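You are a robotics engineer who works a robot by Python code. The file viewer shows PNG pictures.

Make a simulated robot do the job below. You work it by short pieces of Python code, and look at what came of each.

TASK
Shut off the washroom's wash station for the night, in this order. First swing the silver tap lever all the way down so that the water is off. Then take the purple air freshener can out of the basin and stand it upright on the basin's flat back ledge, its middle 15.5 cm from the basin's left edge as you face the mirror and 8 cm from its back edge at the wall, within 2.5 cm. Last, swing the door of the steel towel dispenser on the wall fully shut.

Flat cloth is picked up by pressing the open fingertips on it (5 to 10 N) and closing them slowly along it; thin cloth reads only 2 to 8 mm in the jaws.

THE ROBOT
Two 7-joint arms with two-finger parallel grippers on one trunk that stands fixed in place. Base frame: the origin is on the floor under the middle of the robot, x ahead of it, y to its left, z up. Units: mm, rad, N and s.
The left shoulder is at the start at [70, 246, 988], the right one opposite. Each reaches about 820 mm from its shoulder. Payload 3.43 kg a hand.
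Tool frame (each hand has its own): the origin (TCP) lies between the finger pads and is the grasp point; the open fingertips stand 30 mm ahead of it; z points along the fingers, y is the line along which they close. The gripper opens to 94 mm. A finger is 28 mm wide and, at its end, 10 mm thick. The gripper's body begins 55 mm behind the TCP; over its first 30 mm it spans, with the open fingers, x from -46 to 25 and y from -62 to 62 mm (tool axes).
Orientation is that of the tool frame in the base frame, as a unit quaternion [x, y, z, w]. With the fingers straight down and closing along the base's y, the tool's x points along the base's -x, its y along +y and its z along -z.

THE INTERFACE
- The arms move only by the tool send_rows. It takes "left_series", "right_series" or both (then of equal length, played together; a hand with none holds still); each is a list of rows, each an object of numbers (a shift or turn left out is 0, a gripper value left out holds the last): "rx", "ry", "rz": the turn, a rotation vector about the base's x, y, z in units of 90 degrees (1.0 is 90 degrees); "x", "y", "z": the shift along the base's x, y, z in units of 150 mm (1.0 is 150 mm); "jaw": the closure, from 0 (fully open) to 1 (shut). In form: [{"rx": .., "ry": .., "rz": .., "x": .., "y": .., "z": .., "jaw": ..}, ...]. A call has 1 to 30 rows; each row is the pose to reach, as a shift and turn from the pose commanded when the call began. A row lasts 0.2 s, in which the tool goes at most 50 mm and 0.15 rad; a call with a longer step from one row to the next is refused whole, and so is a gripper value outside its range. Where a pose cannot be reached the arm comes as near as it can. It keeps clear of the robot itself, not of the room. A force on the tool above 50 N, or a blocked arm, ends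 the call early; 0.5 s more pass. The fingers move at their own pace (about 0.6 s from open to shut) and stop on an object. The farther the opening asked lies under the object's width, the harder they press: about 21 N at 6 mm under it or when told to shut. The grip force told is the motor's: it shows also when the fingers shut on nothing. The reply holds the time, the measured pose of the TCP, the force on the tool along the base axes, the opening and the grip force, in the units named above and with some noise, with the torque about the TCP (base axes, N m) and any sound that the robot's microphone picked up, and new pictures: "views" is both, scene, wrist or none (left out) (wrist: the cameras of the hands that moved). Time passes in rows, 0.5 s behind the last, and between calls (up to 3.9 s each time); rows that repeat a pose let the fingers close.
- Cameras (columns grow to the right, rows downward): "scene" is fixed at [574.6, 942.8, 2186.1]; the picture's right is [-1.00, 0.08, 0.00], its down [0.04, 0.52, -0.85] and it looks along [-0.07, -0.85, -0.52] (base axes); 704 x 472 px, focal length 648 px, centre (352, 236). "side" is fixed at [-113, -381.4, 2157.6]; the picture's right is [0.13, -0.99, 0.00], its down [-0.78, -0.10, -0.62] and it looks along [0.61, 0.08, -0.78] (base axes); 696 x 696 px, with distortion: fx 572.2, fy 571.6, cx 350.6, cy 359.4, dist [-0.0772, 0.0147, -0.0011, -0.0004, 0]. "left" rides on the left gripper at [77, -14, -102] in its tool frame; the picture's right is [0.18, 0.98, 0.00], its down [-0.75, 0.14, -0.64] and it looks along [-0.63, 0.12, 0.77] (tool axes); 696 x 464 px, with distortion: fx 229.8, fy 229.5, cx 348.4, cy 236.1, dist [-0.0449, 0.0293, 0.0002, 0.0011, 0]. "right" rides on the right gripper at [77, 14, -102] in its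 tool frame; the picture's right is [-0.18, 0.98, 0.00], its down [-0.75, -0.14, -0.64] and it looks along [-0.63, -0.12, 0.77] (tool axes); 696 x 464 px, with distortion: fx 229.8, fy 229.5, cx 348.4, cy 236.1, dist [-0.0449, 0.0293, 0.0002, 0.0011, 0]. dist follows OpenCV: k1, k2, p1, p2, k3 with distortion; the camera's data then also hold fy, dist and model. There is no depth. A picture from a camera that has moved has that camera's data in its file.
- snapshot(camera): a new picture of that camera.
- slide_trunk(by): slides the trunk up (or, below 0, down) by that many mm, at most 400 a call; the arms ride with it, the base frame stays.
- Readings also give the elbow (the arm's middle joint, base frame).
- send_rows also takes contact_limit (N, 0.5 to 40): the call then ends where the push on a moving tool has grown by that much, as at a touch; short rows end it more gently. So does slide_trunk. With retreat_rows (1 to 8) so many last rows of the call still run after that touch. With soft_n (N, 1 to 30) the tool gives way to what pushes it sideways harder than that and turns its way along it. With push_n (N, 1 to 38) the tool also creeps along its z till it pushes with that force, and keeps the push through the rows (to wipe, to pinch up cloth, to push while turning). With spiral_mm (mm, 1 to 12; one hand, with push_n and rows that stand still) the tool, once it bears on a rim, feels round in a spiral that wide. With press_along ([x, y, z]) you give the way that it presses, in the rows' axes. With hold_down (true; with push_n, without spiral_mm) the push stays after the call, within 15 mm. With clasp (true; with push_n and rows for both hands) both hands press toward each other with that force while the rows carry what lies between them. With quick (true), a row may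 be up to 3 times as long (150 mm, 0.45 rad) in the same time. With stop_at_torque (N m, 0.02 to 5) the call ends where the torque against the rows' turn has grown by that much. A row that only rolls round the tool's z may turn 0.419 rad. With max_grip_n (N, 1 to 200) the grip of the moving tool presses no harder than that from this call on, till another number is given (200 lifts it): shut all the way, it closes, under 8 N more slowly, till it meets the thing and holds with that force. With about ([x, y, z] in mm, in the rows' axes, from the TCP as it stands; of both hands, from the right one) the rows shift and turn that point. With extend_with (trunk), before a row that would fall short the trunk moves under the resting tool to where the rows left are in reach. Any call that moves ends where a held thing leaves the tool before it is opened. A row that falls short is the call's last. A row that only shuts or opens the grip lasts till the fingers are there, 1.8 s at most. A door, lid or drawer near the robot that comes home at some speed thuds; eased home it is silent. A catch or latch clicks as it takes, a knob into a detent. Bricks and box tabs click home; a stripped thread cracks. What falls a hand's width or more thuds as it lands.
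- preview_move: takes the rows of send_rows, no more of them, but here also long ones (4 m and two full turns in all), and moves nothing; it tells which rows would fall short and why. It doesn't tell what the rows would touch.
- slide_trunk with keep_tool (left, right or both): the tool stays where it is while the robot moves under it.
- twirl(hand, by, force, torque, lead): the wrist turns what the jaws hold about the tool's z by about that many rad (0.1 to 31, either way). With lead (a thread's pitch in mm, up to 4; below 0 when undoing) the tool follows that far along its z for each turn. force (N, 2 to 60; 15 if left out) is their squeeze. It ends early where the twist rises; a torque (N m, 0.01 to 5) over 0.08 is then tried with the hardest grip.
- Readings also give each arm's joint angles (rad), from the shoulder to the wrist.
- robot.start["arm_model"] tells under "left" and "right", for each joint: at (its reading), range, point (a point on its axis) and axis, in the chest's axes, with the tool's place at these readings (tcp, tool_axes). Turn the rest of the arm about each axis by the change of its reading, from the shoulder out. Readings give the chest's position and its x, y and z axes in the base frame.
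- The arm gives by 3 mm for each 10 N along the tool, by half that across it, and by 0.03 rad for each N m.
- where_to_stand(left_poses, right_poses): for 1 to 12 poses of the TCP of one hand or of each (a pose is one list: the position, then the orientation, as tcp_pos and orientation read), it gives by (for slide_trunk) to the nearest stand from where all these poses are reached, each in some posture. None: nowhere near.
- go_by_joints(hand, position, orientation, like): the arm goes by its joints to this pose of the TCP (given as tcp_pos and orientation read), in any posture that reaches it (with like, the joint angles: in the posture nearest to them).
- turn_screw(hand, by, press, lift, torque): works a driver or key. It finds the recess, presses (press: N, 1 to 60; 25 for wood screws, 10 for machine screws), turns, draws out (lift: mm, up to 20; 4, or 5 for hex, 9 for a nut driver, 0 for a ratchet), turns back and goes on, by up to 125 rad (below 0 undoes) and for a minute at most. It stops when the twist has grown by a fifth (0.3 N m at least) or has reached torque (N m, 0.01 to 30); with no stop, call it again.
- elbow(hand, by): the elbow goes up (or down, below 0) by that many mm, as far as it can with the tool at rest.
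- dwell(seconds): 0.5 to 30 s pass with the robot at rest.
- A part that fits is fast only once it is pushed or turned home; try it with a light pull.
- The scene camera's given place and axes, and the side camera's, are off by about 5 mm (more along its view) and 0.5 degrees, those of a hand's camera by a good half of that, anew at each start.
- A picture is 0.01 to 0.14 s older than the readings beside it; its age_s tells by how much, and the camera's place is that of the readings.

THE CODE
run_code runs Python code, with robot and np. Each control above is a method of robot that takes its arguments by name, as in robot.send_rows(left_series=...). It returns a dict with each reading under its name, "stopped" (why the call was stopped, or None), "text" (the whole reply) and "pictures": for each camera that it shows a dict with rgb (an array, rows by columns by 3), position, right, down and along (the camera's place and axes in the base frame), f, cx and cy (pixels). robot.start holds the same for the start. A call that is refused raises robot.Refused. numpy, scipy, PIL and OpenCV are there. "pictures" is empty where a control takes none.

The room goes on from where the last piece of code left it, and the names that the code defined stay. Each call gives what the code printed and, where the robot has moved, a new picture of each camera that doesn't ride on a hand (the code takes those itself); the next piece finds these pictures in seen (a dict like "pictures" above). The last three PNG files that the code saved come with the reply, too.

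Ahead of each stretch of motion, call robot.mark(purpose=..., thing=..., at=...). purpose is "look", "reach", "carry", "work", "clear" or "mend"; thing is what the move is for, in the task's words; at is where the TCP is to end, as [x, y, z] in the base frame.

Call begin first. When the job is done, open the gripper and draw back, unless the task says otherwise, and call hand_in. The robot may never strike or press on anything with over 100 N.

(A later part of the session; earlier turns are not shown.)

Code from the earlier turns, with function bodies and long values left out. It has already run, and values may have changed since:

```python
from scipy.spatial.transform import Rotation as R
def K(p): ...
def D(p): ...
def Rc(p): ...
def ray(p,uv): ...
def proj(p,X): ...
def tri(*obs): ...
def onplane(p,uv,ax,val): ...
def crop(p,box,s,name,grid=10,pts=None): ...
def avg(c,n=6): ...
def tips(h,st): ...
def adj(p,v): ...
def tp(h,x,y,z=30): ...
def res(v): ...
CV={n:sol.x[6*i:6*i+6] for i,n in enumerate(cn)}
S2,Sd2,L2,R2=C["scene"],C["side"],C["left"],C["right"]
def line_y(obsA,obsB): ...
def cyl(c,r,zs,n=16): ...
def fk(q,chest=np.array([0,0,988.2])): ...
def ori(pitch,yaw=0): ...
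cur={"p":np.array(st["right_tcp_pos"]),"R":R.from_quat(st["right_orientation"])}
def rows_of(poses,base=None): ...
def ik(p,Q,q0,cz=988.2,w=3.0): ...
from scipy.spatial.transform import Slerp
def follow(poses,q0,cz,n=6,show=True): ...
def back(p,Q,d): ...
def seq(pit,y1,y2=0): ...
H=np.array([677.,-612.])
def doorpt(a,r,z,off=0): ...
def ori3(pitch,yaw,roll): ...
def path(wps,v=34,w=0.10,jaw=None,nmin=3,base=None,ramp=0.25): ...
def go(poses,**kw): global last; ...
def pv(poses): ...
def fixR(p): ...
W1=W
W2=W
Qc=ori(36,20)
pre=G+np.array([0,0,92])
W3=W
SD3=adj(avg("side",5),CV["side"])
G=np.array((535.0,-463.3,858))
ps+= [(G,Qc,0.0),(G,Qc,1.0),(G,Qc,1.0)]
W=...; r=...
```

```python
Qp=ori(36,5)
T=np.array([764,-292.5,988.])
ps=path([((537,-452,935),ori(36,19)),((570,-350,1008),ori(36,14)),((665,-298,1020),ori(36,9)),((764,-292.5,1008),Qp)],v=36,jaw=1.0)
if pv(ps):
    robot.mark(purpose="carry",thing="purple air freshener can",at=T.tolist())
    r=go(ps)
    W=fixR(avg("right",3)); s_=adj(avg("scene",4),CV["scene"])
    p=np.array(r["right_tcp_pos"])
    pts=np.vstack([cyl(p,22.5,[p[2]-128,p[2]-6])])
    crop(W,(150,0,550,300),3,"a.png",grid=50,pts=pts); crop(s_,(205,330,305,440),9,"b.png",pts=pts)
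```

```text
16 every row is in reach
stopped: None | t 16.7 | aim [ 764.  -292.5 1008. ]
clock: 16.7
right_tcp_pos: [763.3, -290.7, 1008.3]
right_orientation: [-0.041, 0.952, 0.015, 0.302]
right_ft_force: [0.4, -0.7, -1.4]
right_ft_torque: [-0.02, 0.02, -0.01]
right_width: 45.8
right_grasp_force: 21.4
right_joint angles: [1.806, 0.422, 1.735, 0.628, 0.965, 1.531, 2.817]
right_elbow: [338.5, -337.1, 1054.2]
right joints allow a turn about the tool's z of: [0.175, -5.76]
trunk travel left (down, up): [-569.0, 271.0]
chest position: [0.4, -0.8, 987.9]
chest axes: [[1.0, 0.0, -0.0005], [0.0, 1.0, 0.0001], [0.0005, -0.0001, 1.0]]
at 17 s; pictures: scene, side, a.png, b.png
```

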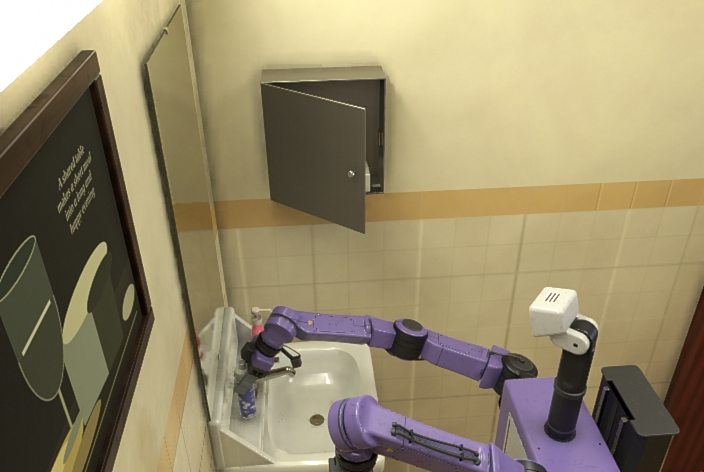

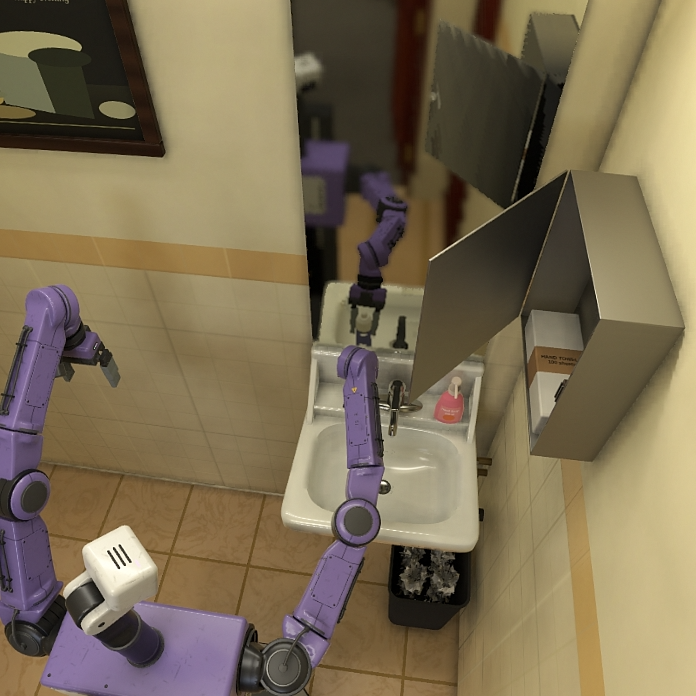

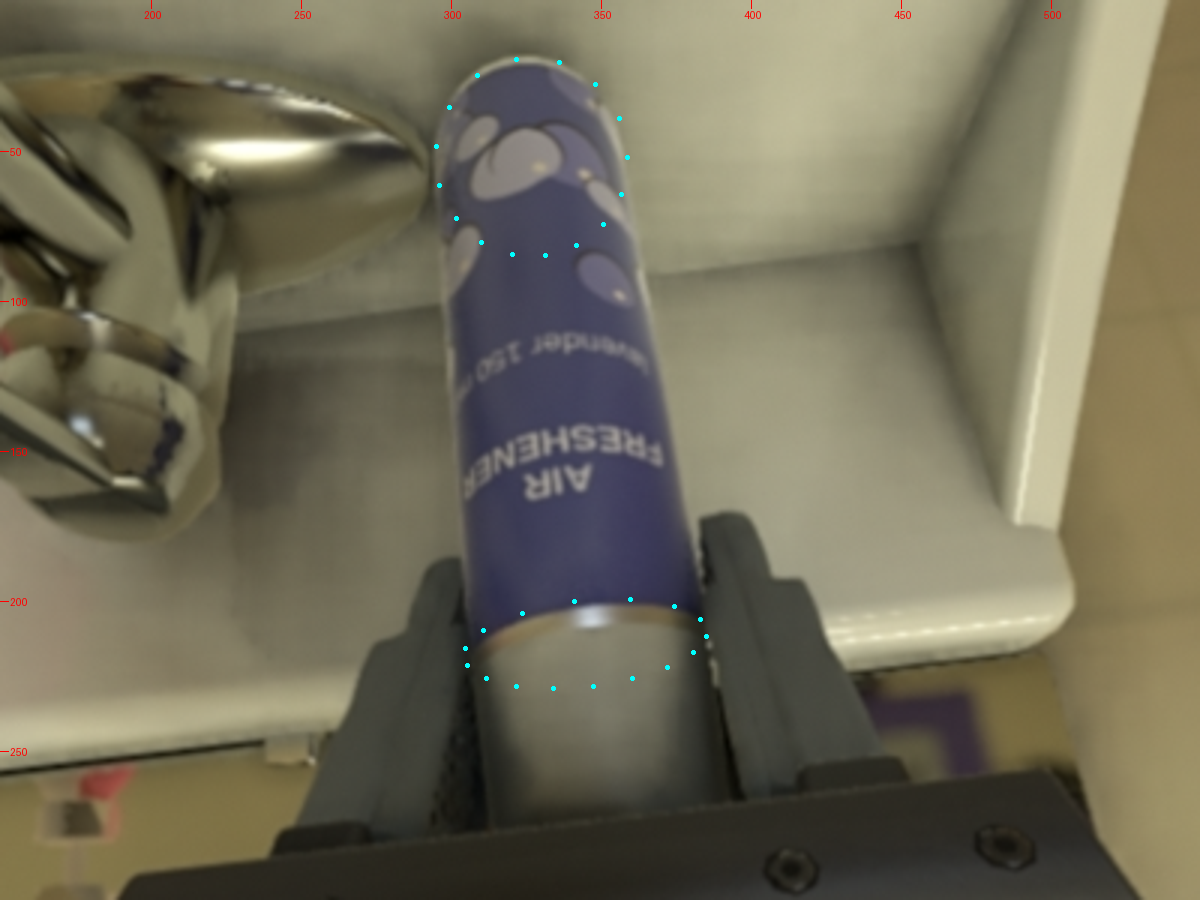

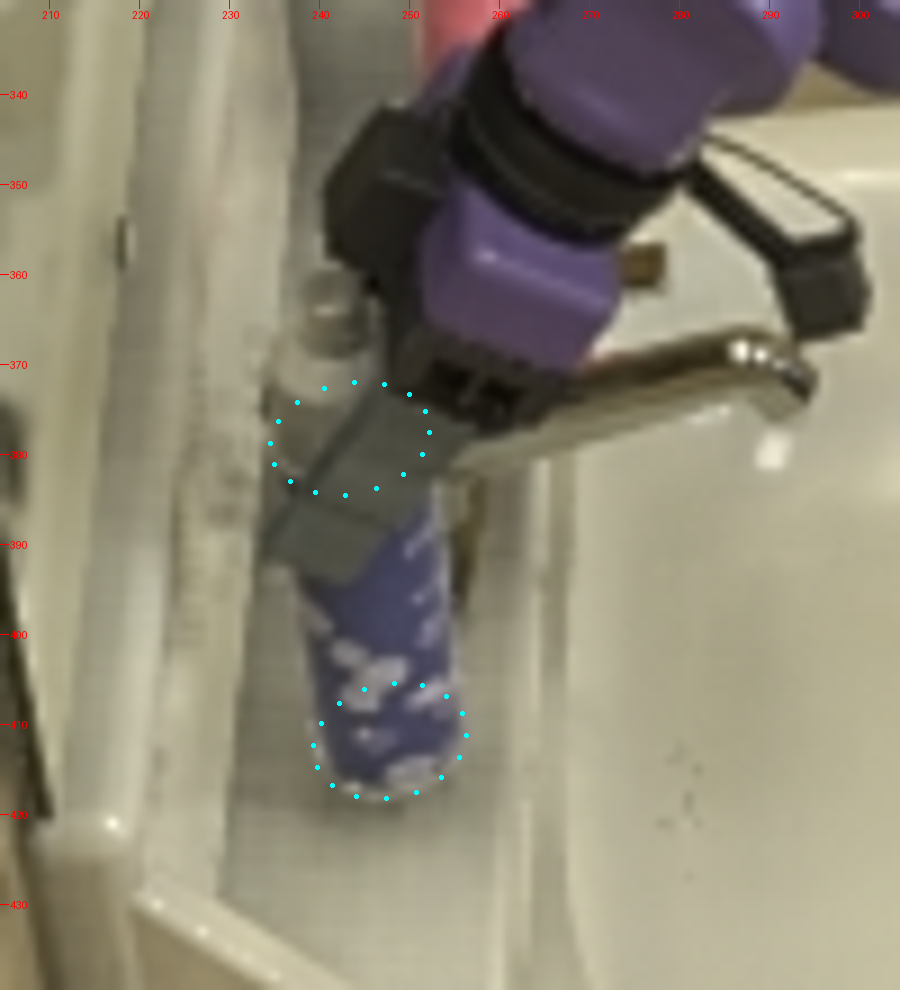

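```python
tipP=onplane(W,(293,57),2,861);print("plate tip",tipP)
if tipP[1]<-316:
    ps=path([((764,-292.5,982),Qp)],v=3.0,jaw=1.0,ramp=0)
    robot.mark(purpose="carry",thing="purple air freshener can",at=T.tolist())
    r=go(ps,contact_limit=4)
    W=fixR(avg("right",3)); s_=adj(avg("scene",4),CV["scene"])
    p=np.array(r["right_tcp_pos"])
    pts=np.vstack([cyl(p,22.5,[p[2]-128,p[2]-6])])
    crop(W,(150,0,550,300),3,"a.png",grid=50,pts=pts); crop(s_,(205,330,305,440),9,"b.png",pts=pts)
```

```text
plate tip [ 773.7 -317.8  861. ]
stopped: stopped in row 8 (right hand): the force on the tool changed by as much as was asked; the commanded pose now lies on the row's line, as far along as the tool got | t 18.7 | aim [ 764.  -292.5  982. ]
clock: 18.7
right_tcp_pos: [763.7, -290.8, 994.0]
right_orientation: [-0.041, 0.952, 0.014, 0.302]
right_ft_force: [0.3, 0.0, 0.3]
right_ft_torque: [-0.05, -0.01, 0.02]
right_width: 45.8
right_grasp_force: 21.0
right_joint angles: [1.78, 0.45, 1.735, 0.682, 0.963, 1.508, 2.85]
right_elbow: [338.4, -345.6, 1051.0]
right joints allow a turn about the tool's z of: [0.175, -5.934]
trunk travel left (down, up): [-569.0, 271.0]
chest position: [0.2, -0.7, 987.9]
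chest axes: [[1.0, 0.0, -0.0002], [0.0, 1.0, 0.0], [0.0002, 0.0, 1.0]]
stopped in row 8 (right hand): the force on the tool changed by as much as was asked; the commanded pose now lies on the row's line, as far along as the tool got
at 19 s; pictures: scene, side, a.png, b.png
```

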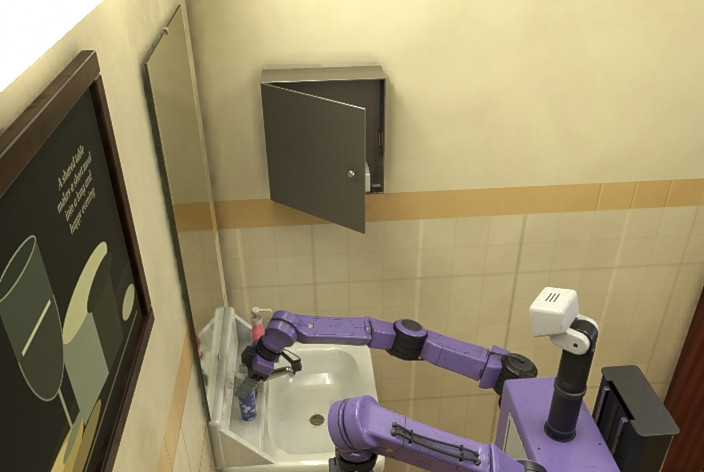

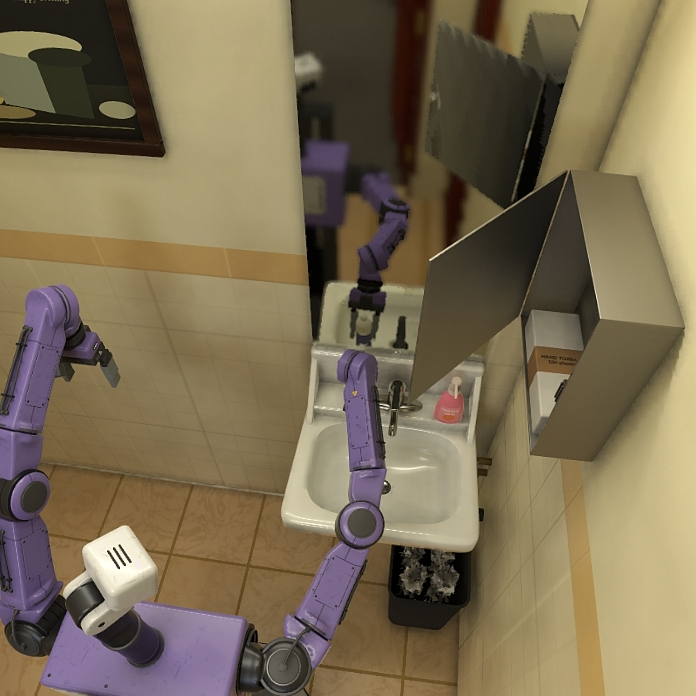

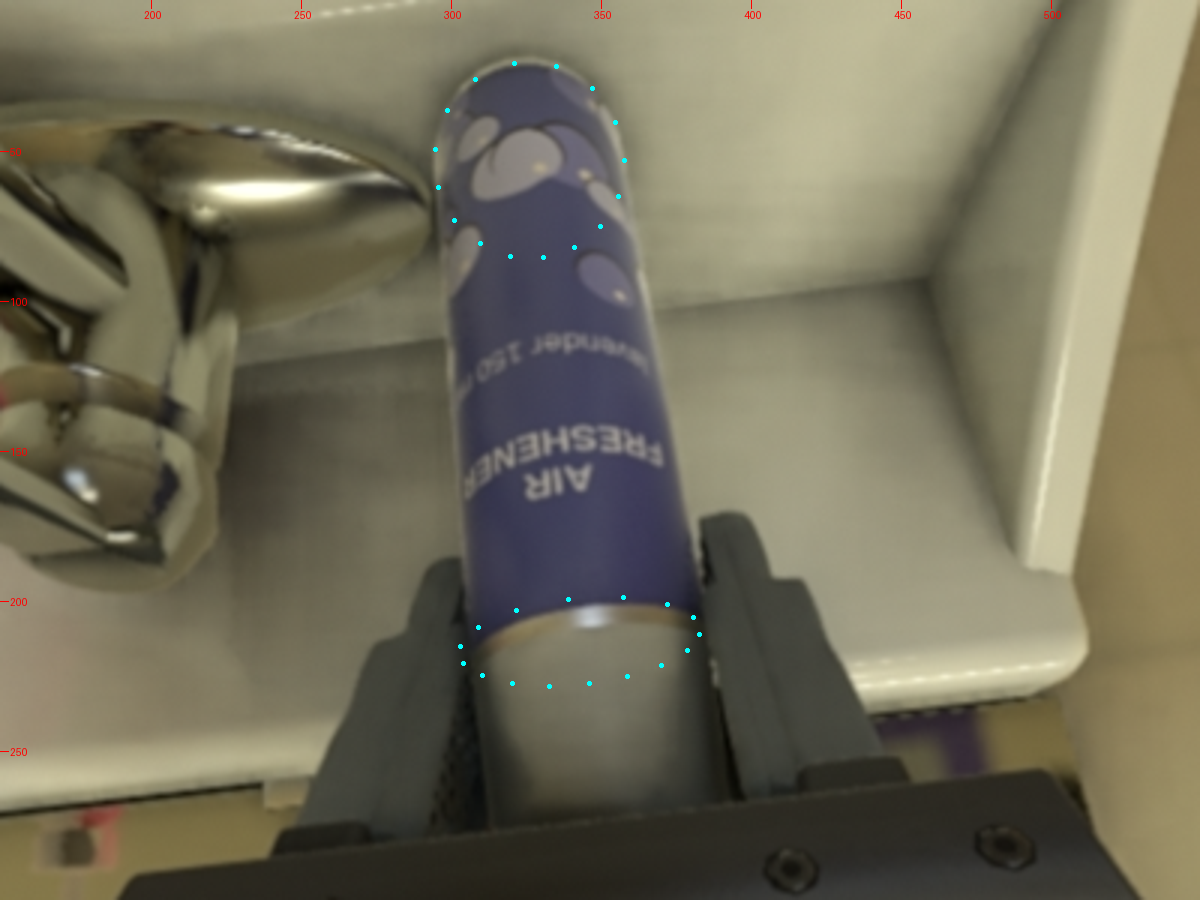

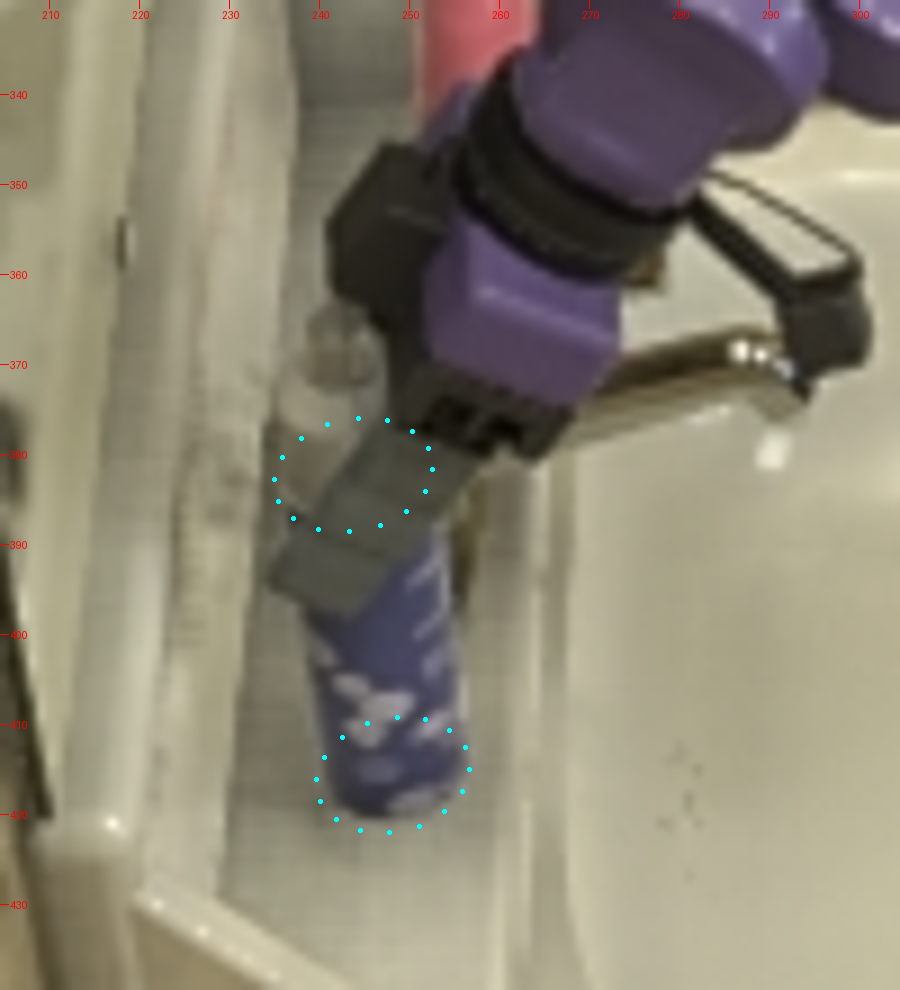

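```python
cur["p"]=np.array([764,-292.5,994.]);cur["R"]=Qp
p0=cur["p"].copy()
out=back(p0,Qp,95)+np.array([-15,0,0])
ps=[(p0,Qp,0.15),(p0,Qp,0.15)]+path([(out,Qp)],v=32,jaw=0.15)
if pv(ps):
    robot.mark(purpose="clear",thing="purple air freshener can",at=out.tolist())
    r=go(ps)
    W=fixR(avg("right",3)); s_=adj(avg("scene",4),CV["scene"])
    pts=np.vstack([cyl((764,-291),22.5,[865,987]),cyl((764,-291),9,[1043],8)])
    crop(W,(150,0,550,300),3,"a.png",grid=50,pts=pts); crop(s_,(205,330,305,440),9,"b.png",pts=pts)
q=np.array(r["right_joint angles"])
for pit in (95,110):
  for roll in (-60,-30,0):
    Q1=ori3(pit,-82,roll);Q2=ori3(pit,-70,roll)
    pp=[((590,-290,1250),ori3((36+pit)/2,-40,roll/2),1),(back(doorpt(40,262,1395,35),Q1,30),Q1,1),(back(doorpt(0,262,1395),Q2,30),Q2,1)]
    print(pit,roll,end=" ");pv(pp); follow(pp,q,988)
```

```text
7 every row is in reach
stopped: None | t 20.9 | aim [ 693.4 -297.4 1070.9]
clock: 20.9
right_tcp_pos: [690.9, -294.9, 1069.6]
right_orientation: [-0.04, 0.952, 0.013, 0.304]
right_ft_force: [-0.5, -0.2, -0.3]
right_ft_torque: [-0.02, 0.0, 0.0]
right_width: 79.5
right_grasp_force: 0.0
right_joint angles: [1.932, 0.681, 1.702, 1.077, 0.93, 1.721, 2.932]
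right_elbow: [298.1, -406.2, 1077.6]
right joints allow a turn about the tool's z of: [0.175, -5.934]
trunk travel left (down, up): [-569.0, 271.0]
chest position: [0.2, -0.8, 987.9]
chest axes: [[1.0, 0.0, -0.0002], [0.0, 1.0, 0.0], [0.0002, 0.0, 1.0]]
95 -60 3 every row is in reach
   [ 590. -290. 1250.] [2.33 0.61 1.51 1.38 0.17 2.22 2.97] 0.0 el [ 255. -388. 1162.] wr [ 458. -179. 1329.]
   [ 495. -387. 1392.] [ 2.76  0.37  0.79  1.14 -0.11  2.39  2.36] 0.0 el [ 192. -332. 1238.] wr [ 468. -200. 1376.]
   [ 405. -584. 1392.] [ 2.97  1.08  0.99  1.5  -0.17  1.94  2.31] 0.0 el [ 114. -489. 1142.] wr [ 340. -406. 1376.]
95 -30 3 every row is in reach
   [ 590. -290. 1250.] [ 2.13  0.6   1.81  1.38 -0.19  2.41  3.  ] 0.1 el [ 283. -385. 1129.] wr [ 458. -179. 1329.]
   [ 495. -387. 1392.] [ 2.6   0.48  1.11  1.14 -0.56  2.58  2.61] 0.0 el [ 219. -355. 1213.] wr [ 468. -200. 1376.]
   [ 405. -584. 1392.] [ 2.69  1.13  1.37  1.5  -0.36  2.01  2.68] 0.0 el [ 141. -495. 1121.] wr [ 340. -406. 1376.]
95 0 3 every row is in reach
   [ 590. -290. 1250.] [ 1.94  0.53  2.09  1.38 -0.57  2.58  3.  ] 0.1 el [ 309. -372. 1098.] wr [ 458. -179. 1329.]
   [ 495. -387. 1392.] [ 2.39  0.53  1.49  1.14 -1.05  2.71  2.84] 0.0 el [ 253. -367. 1180.] wr [ 468. -200. 1376.]
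   [ 405. -584. 1392.] [ 2.22  1.1   1.99  1.49 -0.62  2.06  3.  ] 0.0 el [ 186. -493. 1091.] wr [ 340. -406. 1376.]
110 -60 3 every row is in reach
   [ 590. -290. 1250.] [ 2.26  0.66  1.58  1.48 -0.01  2.22  2.98] 0.0 el [ 261. -399. 1145.] wr [ 451. -173. 1306.]
   [ 495. -389. 1385.] [ 2.76  0.5   0.79  1.37 -0.42  2.39  2.4 ] 0.0 el [ 188. -367. 1225.] wr [ 470. -212. 1320.]
   [ 405. -586. 1385.] [ 2.97  1.24  0.95  1.67 -0.38  1.75  2.46] 0.0 el [ 107. -512. 1101.] wr [ 344. -418. 1320.]
110 -30 3 every row is in reach
   [ 590. -290. 1250.] [ 2.03  0.62  1.89  1.48 -0.35  2.39  3.  ] 0.1 el [ 291. -393. 1109.] wr [ 451. -173. 1306.]
   [ 495. -389. 1385.] [ 2.51  0.64  1.21  1.37 -0.9   2.52  2.6 ] 0.0 el [ 226. -397. 1182.] wr [ 470. -212. 1320.]
   [ 405. -586. 1385.] [ 2.55  1.29  1.45  1.67 -0.49  1.77  2.85] 0.0 el [ 134. -516. 1077.] wr [ 344. -418. 1320.]
110 0 3 right hand would fall short: row 3 (row 3: joint 3, 7 at its end (1 is at the shoulder); short by 22.0 mm and 0.017 rad; another posture of the arm reaches the last pose; with extend_with the robot looks for a place from which the rows are in reach)
   [ 590. -290. 1250.] [ 1.83  0.54  2.19  1.48 -0.71  2.52  3.  ] 0.1 el [ 318. -374. 1072.] wr [ 451. -173. 1306.]
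   [ 495. -389. 1385.] [ 2.14  0.67  1.76  1.37 -1.3   2.46  2.9 ] 0.0 el [ 274. -402. 1125.] wr [ 470. -212. 1320.]
   [ 405. -586. 1385.] [ 1.69  1.09  2.57  1.66 -0.79  1.79  3.  ] 14.5 el [ 214. -495. 1031.] wr [ 341. -410. 1330.]
at 21 s; pictures: scene, side, a.png, b.png
```

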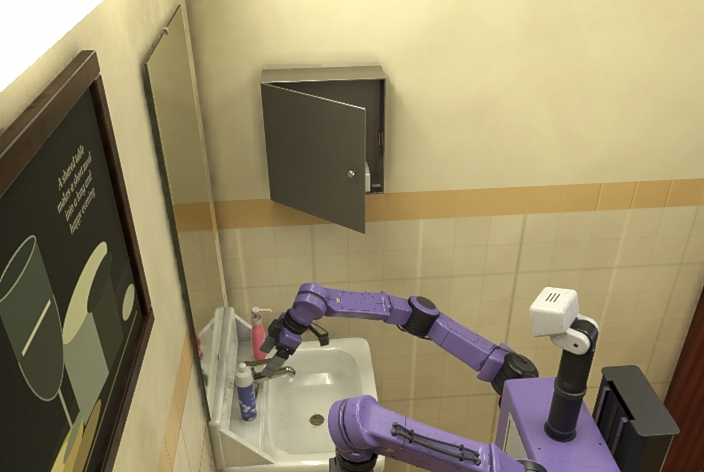

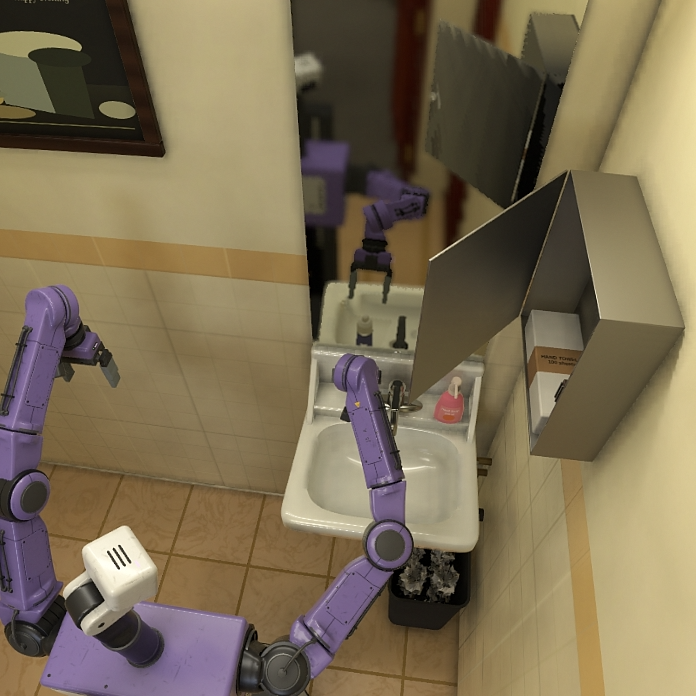

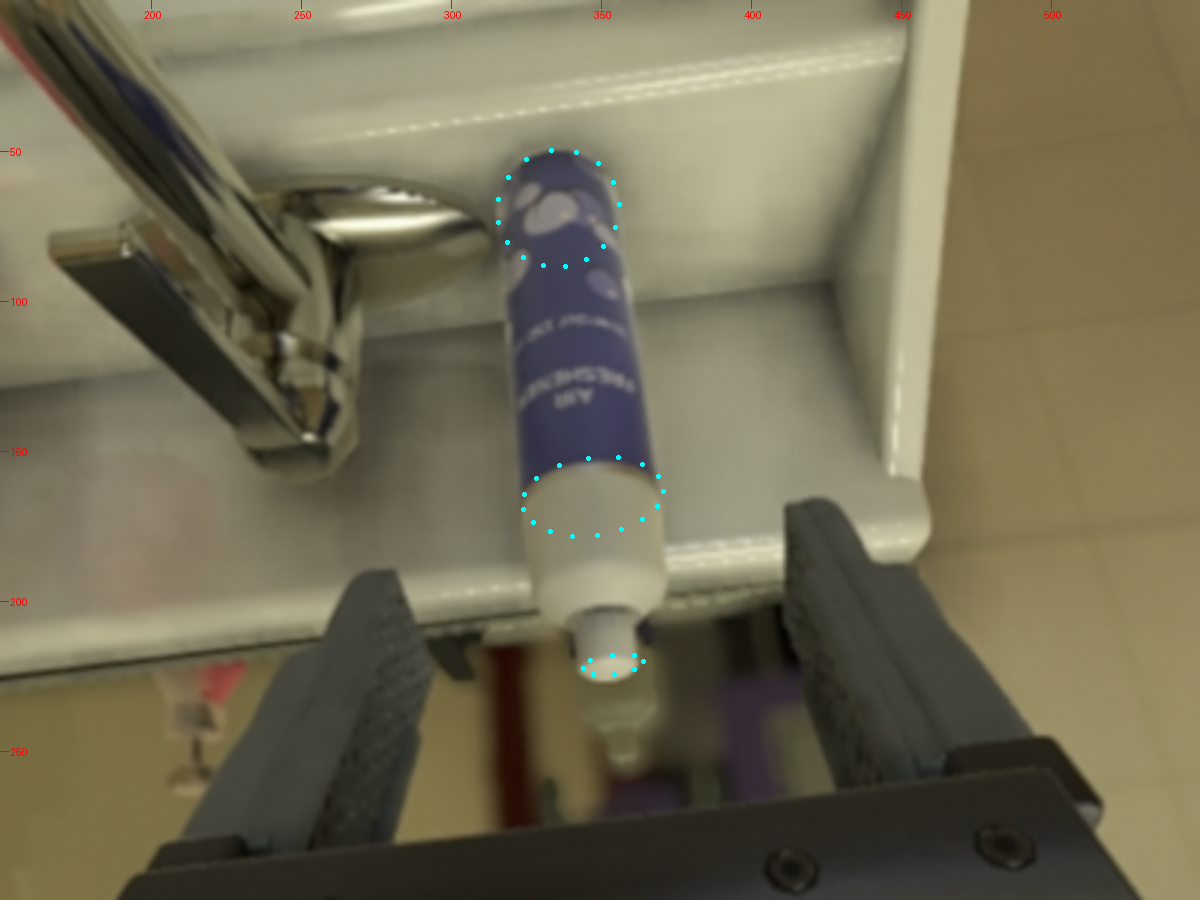

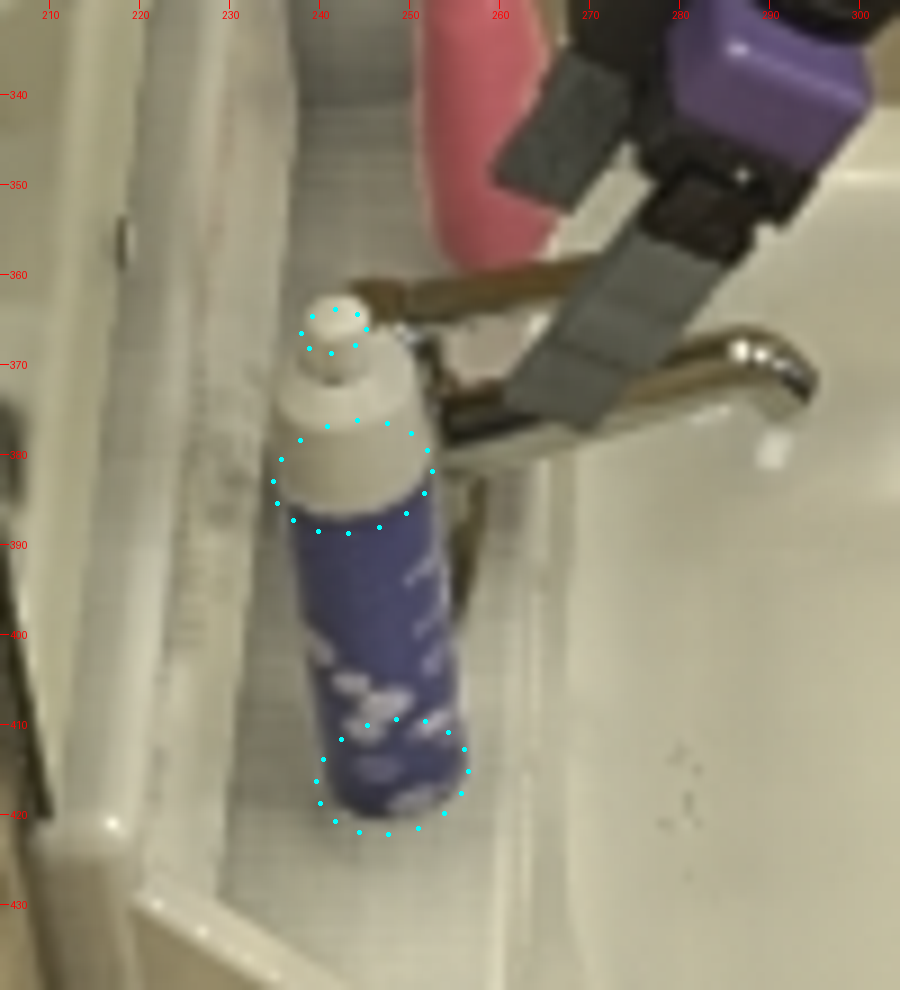

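```python
Q1=ori3(95,-80,-40);Q2=ori3(95,-70,-40)
hand=np.array([[x,y,30] for x in(-14,14) for y in(-10,10)]+[[x,y,z] for x in(-14,14) for y in(-20,20) for z in (8,-20,-50)]+[[x,y,z] for x in(-46,25) for y in(-62,0,62) for z in(-55,-85,-130)]+[[77+a,14+b,-108+c] for a in(-20,25) for b in(-25,25) for c in(-25,20)],float)
def door_dist(P_,a):
    a=np.radians(a);d=np.array([-np.cos(a),np.sin(a)]);n=np.array([np.sin(a),np.cos(a)])
    u=(P_[:,:2]-H)@d;v=(P_[:,:2]-H)@n;z=P_[:,2]
    return np.sqrt((u-np.clip(u,0,310))**2+v**2+(z-np.clip(z,1344,1669))**2)
pre=back(doorpt(40.3,258,1400,36),Q1,30)
sl=Slerp([0,1],R.concatenate([cur["R"],Q1]))
ps=path([((600,-300,1250),sl(0.55)),(pre,Q1)],v=36,w=0.125,jaw=lambda c:0.15 if c<0.25 else 1.0,ramp=0.2)
qq=q.copy();dm=[]
for p_,Q_,_ in ps:
    qq,e=ik(p_,Q_,qq);pt=fk(qq)[2]
    arm=np.linspace(pt[3],pt[5],10)
    dm.append((door_dist(p_+Q_.apply(hand),40.3).min(),door_dist(arm,40.3).min(),e))
dm=np.array(dm);print(dm.round(0).T)
def arc(a0,a1,n): 
    o=[]
    for a in np.linspace(a0,a1,n):
        Qa=ori3(95,-70-10*a/40.3,-40);o.append((back(doorpt(a,258,1400,6+7*a/40.3),Qa,30),Qa))
    return o
if pv(ps) and dm[:,0].min()>15 and dm[:,1].min()>100 and pv(ps+[(a,b,1) for a,b in arc(40,-2,4)]):
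    robot.mark(purpose="reach",thing="door of the steel towel dispenser",at=pre.tolist())
    r=go(ps)
    W=fixR(avg("right",2)); crop(W,(0,0,696,464),2,"a.png",grid=50,pts=[doorpt(40.3,r_,z) for r_ in (0,150,258,309) for z in (1344,1400)])
```

```text
[[225. 216. 202. 185. 172. 162. 158. 155. 146. 134. 123. 111.  85.  58.
   39.  27.  23.]
 [187. 181. 173. 169. 168. 169. 173. 180. 188. 195. 200. 201. 197. 192.
  186. 181. 180.]
 [  0.   0.   0.   0.   0.   0.   0.   0.   0.   0.   0.   0.   0.   0.
    0.   0.   0.]]
17 every row is in reach
21 every row is in reach
stopped: None | t 25.5 | aim [ 498.3 -388.2 1397.4]
clock: 25.5
right_tcp_pos: [496.4, -386.2, 1397.2]
right_orientation: [0.236, 0.638, -0.635, 0.366]
right_ft_force: [-0.3, 0.0, 1.1]
right_ft_torque: [0.03, -0.01, 0.0]
right_width: 0.0
right_grasp_force: 15.2
right_joint angles: [2.74, 0.393, 0.855, 1.124, -0.136, 2.379, 2.693]
right_elbow: [195.9, -337.0, 1236.3]
right joints allow a turn about the tool's z of: [0.873, -6.283]
trunk travel left (down, up): [-569.0, 271.0]
chest position: [0.1, -0.7, 987.5]
chest axes: [[1.0, 0.0, -0.0001], [0.0, 1.0, 0.0], [0.0001, 0.0, 1.0]]
at 25 s; pictures: scene, side, a.png
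```

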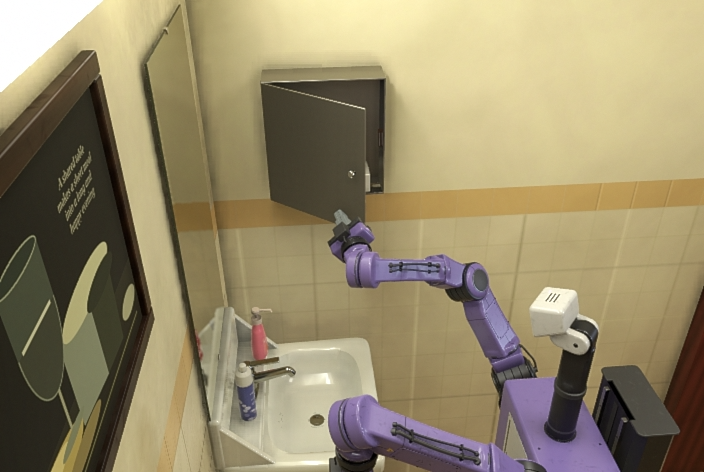

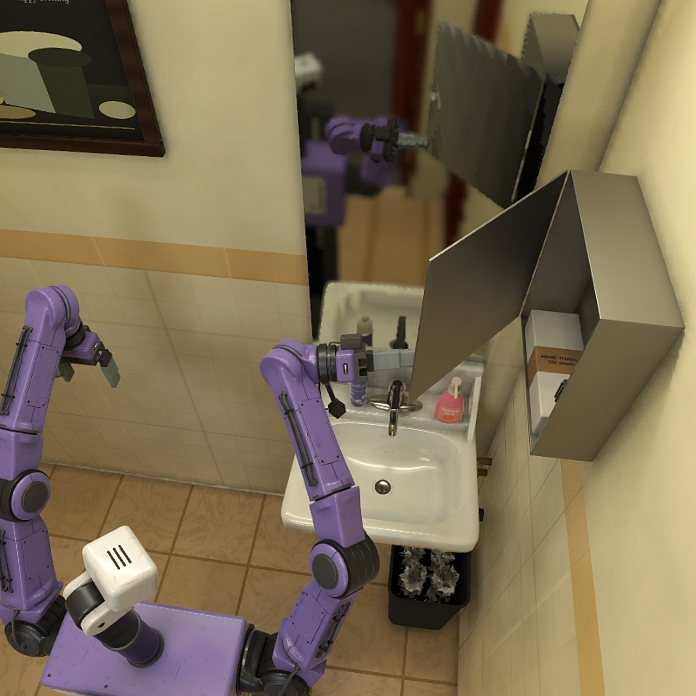

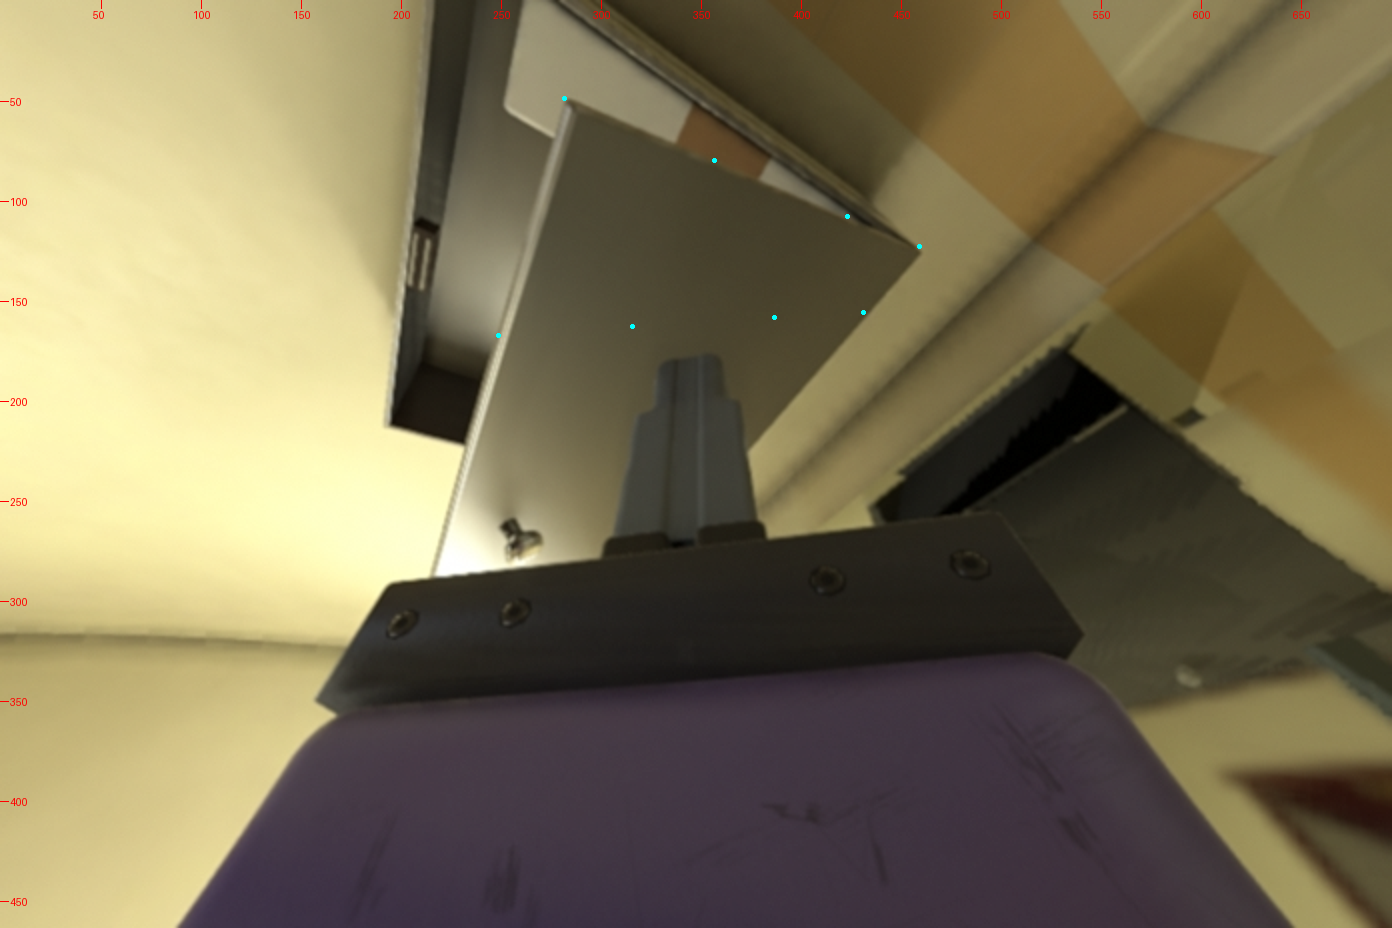

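```python
ps=path(arc(40.3,6,8),v=16,jaw=1.0,ramp=0.2)
endp=arc(0,0,1)[0][0]
if pv(ps):
    robot.mark(purpose="work",thing="door of the steel towel dispenser",at=endp.tolist())
    r=go(ps)
    if not r["stopped"] and np.linalg.norm(r["right_ft_force"])<10:
        ps=path(arc(4,-2.5,4),v=4,jaw=1.0,ramp=0)
        if pv(ps): r=go(ps,contact_limit=10)
    W=fixR(avg("right",2)); crop(W,(0,0,696,464),2,"a.png",grid=50)
    sd=adj(avg("side",3),CV["side"]); crop(sd,(430,150,696,480),4,"b.png")
```

```text
15 every row is in reach
stopped: None | t 28.8 | aim [ 411.7 -549.7 1397.4]
clock: 28.8
right_tcp_pos: [410.3, -547.2, 1397.1]
right_orientation: [0.189, 0.655, -0.606, 0.41]
right_ft_force: [-0.8, 0.5, 0.5]
right_ft_torque: [0.0, -0.03, 0.0]
right_width: 0.0
right_grasp_force: 14.9
right_joint angles: [2.663, 1.045, 1.379, 1.491, -0.454, 2.169, 2.45]
right_elbow: [154.3, -481.1, 1135.7]
right joints allow a turn about the tool's z of: [0.698, -5.585]
trunk travel left (down, up): [-569.0, 271.0]
chest position: [0.1, -0.9, 988.1]
chest axes: [[1.0, 0.0, -0.0001], [0.0, 1.0, 0.0002], [0.0001, -0.0002, 1.0]]
11 every row is in reach
stopped: stopped in row 11 (right hand): the force on the tool changed by as much as was asked; the commanded pose now lies on the row's line, as far along as the tool got | t 31.6 | aim [ 408.5 -589.7 1397.4]
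clock: 31.6
right_tcp_pos: [407.7, -574.5, 1397.2]
right_orientation: [0.177, 0.659, -0.598, 0.42]
right_ft_force: [-0.2, 3.3, -1.7]
right_ft_torque: [0.08, -0.02, -0.01]
right_width: 0.0
right_grasp_force: 15.3
right_joint angles: [2.646, 1.1, 1.424, 1.473, -0.382, 2.047, 2.478]
right_elbow: [150.6, -491.0, 1126.5]
right joints allow a turn about the tool's z of: [0.524, -5.585]
trunk travel left (down, up): [-569.0, 271.0]
chest position: [0.8, 0.9, 988.7]
chest axes: [[1.0, 0.0001, -0.0003], [-0.0001, 1.0, -0.001], [0.0003, 0.001, 1.0]]
heard: click
stopped in row 11 (right hand): the force on the tool changed by as much as was asked; the commanded pose now lies on the row's line, as far along as the tool got
at 32 s; pictures: scene, side, a.png, b.png
```

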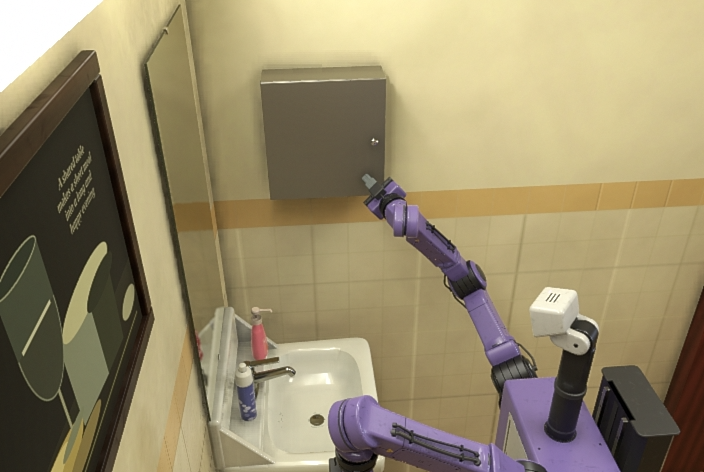

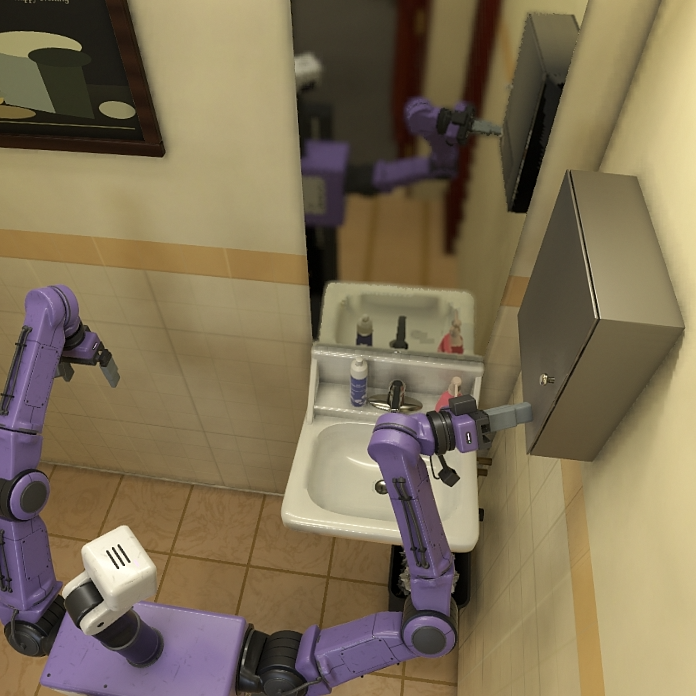

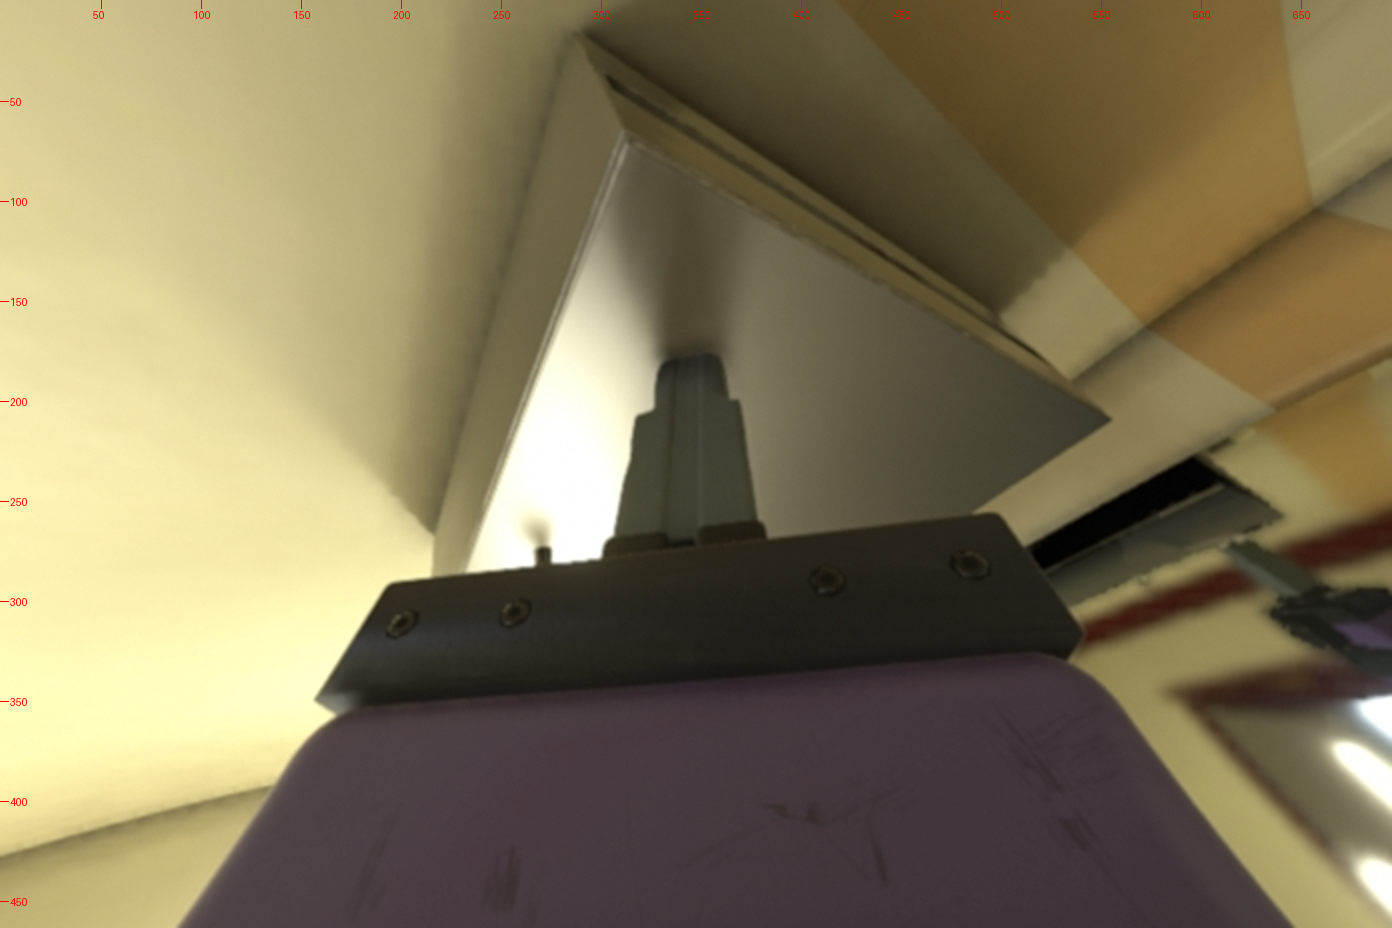

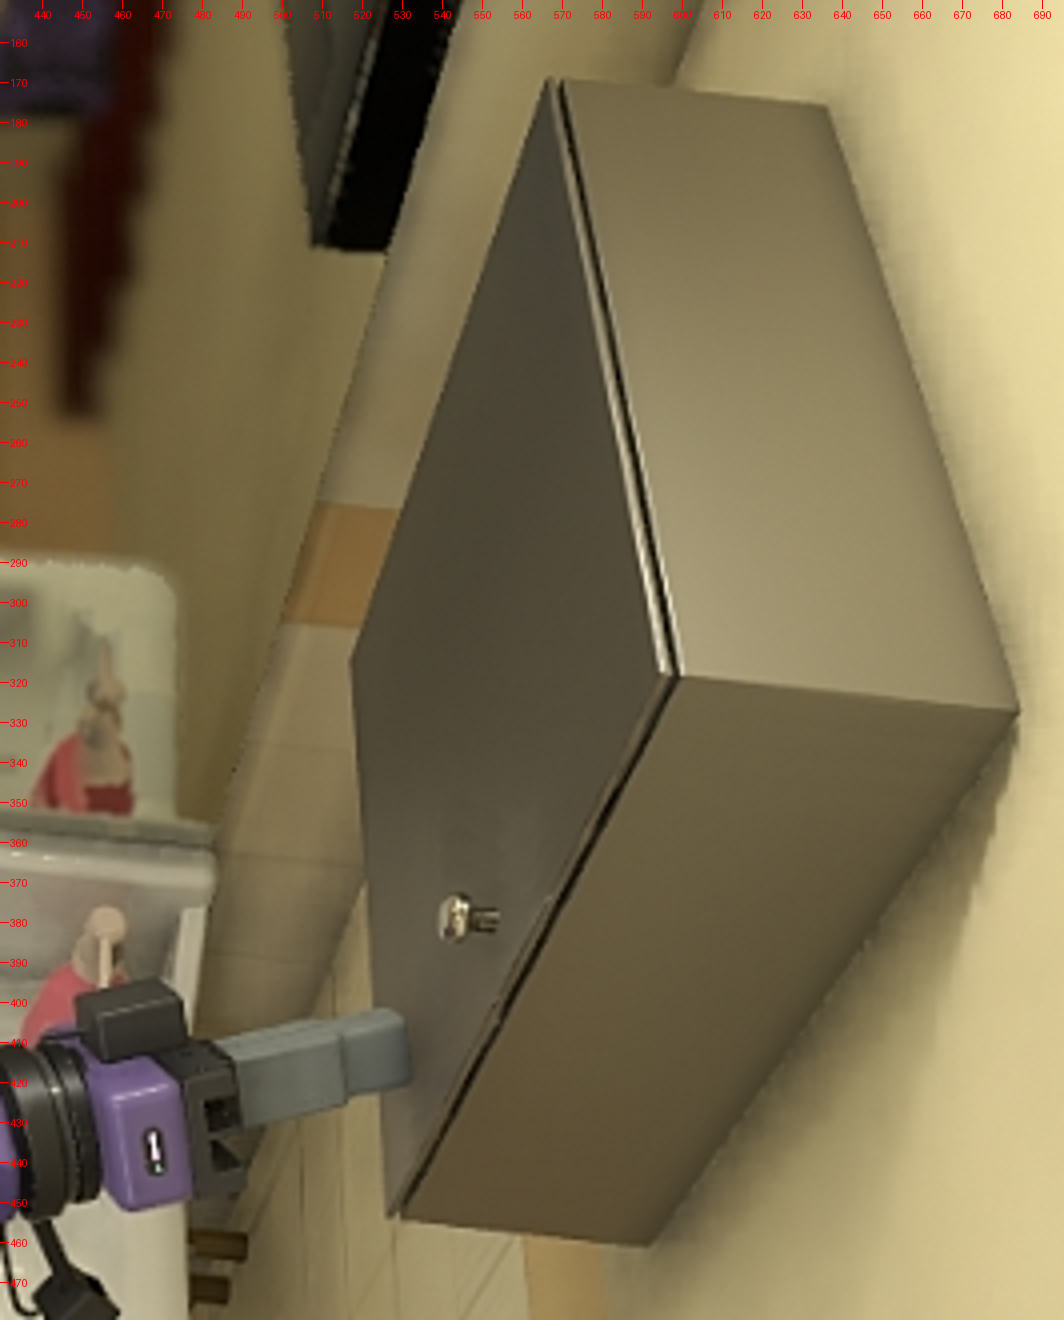

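```python
out=cur["p"]+np.array([5,160,-10])
ps=path([(out,cur["R"])],v=32,jaw=lambda c:1.0 if c<0.15 else 0.0)
if pv(ps):
    robot.mark(purpose="clear",thing="door of the steel towel dispenser",at=out.tolist())
    r=go(ps)
    sd=adj(avg("side",4),CV["side"]); s_=adj(avg("scene",4),CV["scene"])
    pts=np.vstack([cyl((764,-292),22.5,[865]),cyl((764,-292),9,[1044],8)])
    crop(sd,(430,150,696,480),3,"a.png"); crop(s_,(195,295,395,472),6,"b.png",pts=pts)
```

```text
7 every row is in reach
stopped: None | t 33.4 | aim [ 412.7 -414.5 1387.2]
clock: 33.4
right_tcp_pos: [412.9, -418.6, 1387.8]
right_orientation: [0.178, 0.656, -0.6, 0.421]
right_ft_force: [-0.1, 0.0, -0.2]
right_ft_torque: [0.0, -0.05, -0.01]
right_width: 93.7
right_grasp_force: 0.0
right_joint angles: [2.791, 0.834, 1.21, 1.621, -0.564, 2.613, 2.33]
right_elbow: [154.2, -444.1, 1189.4]
right joints allow a turn about the tool's z of: [1.222, -5.411]
trunk travel left (down, up): [-569.0, 271.0]
chest position: [0.6, 0.1, 990.0]
chest axes: [[1.0, 0.0001, -0.0001], [-0.0001, 1.0, 0.0001], [0.0001, -0.0001, 1.0]]
at 33 s; pictures: scene, side, a.png, b.png
```

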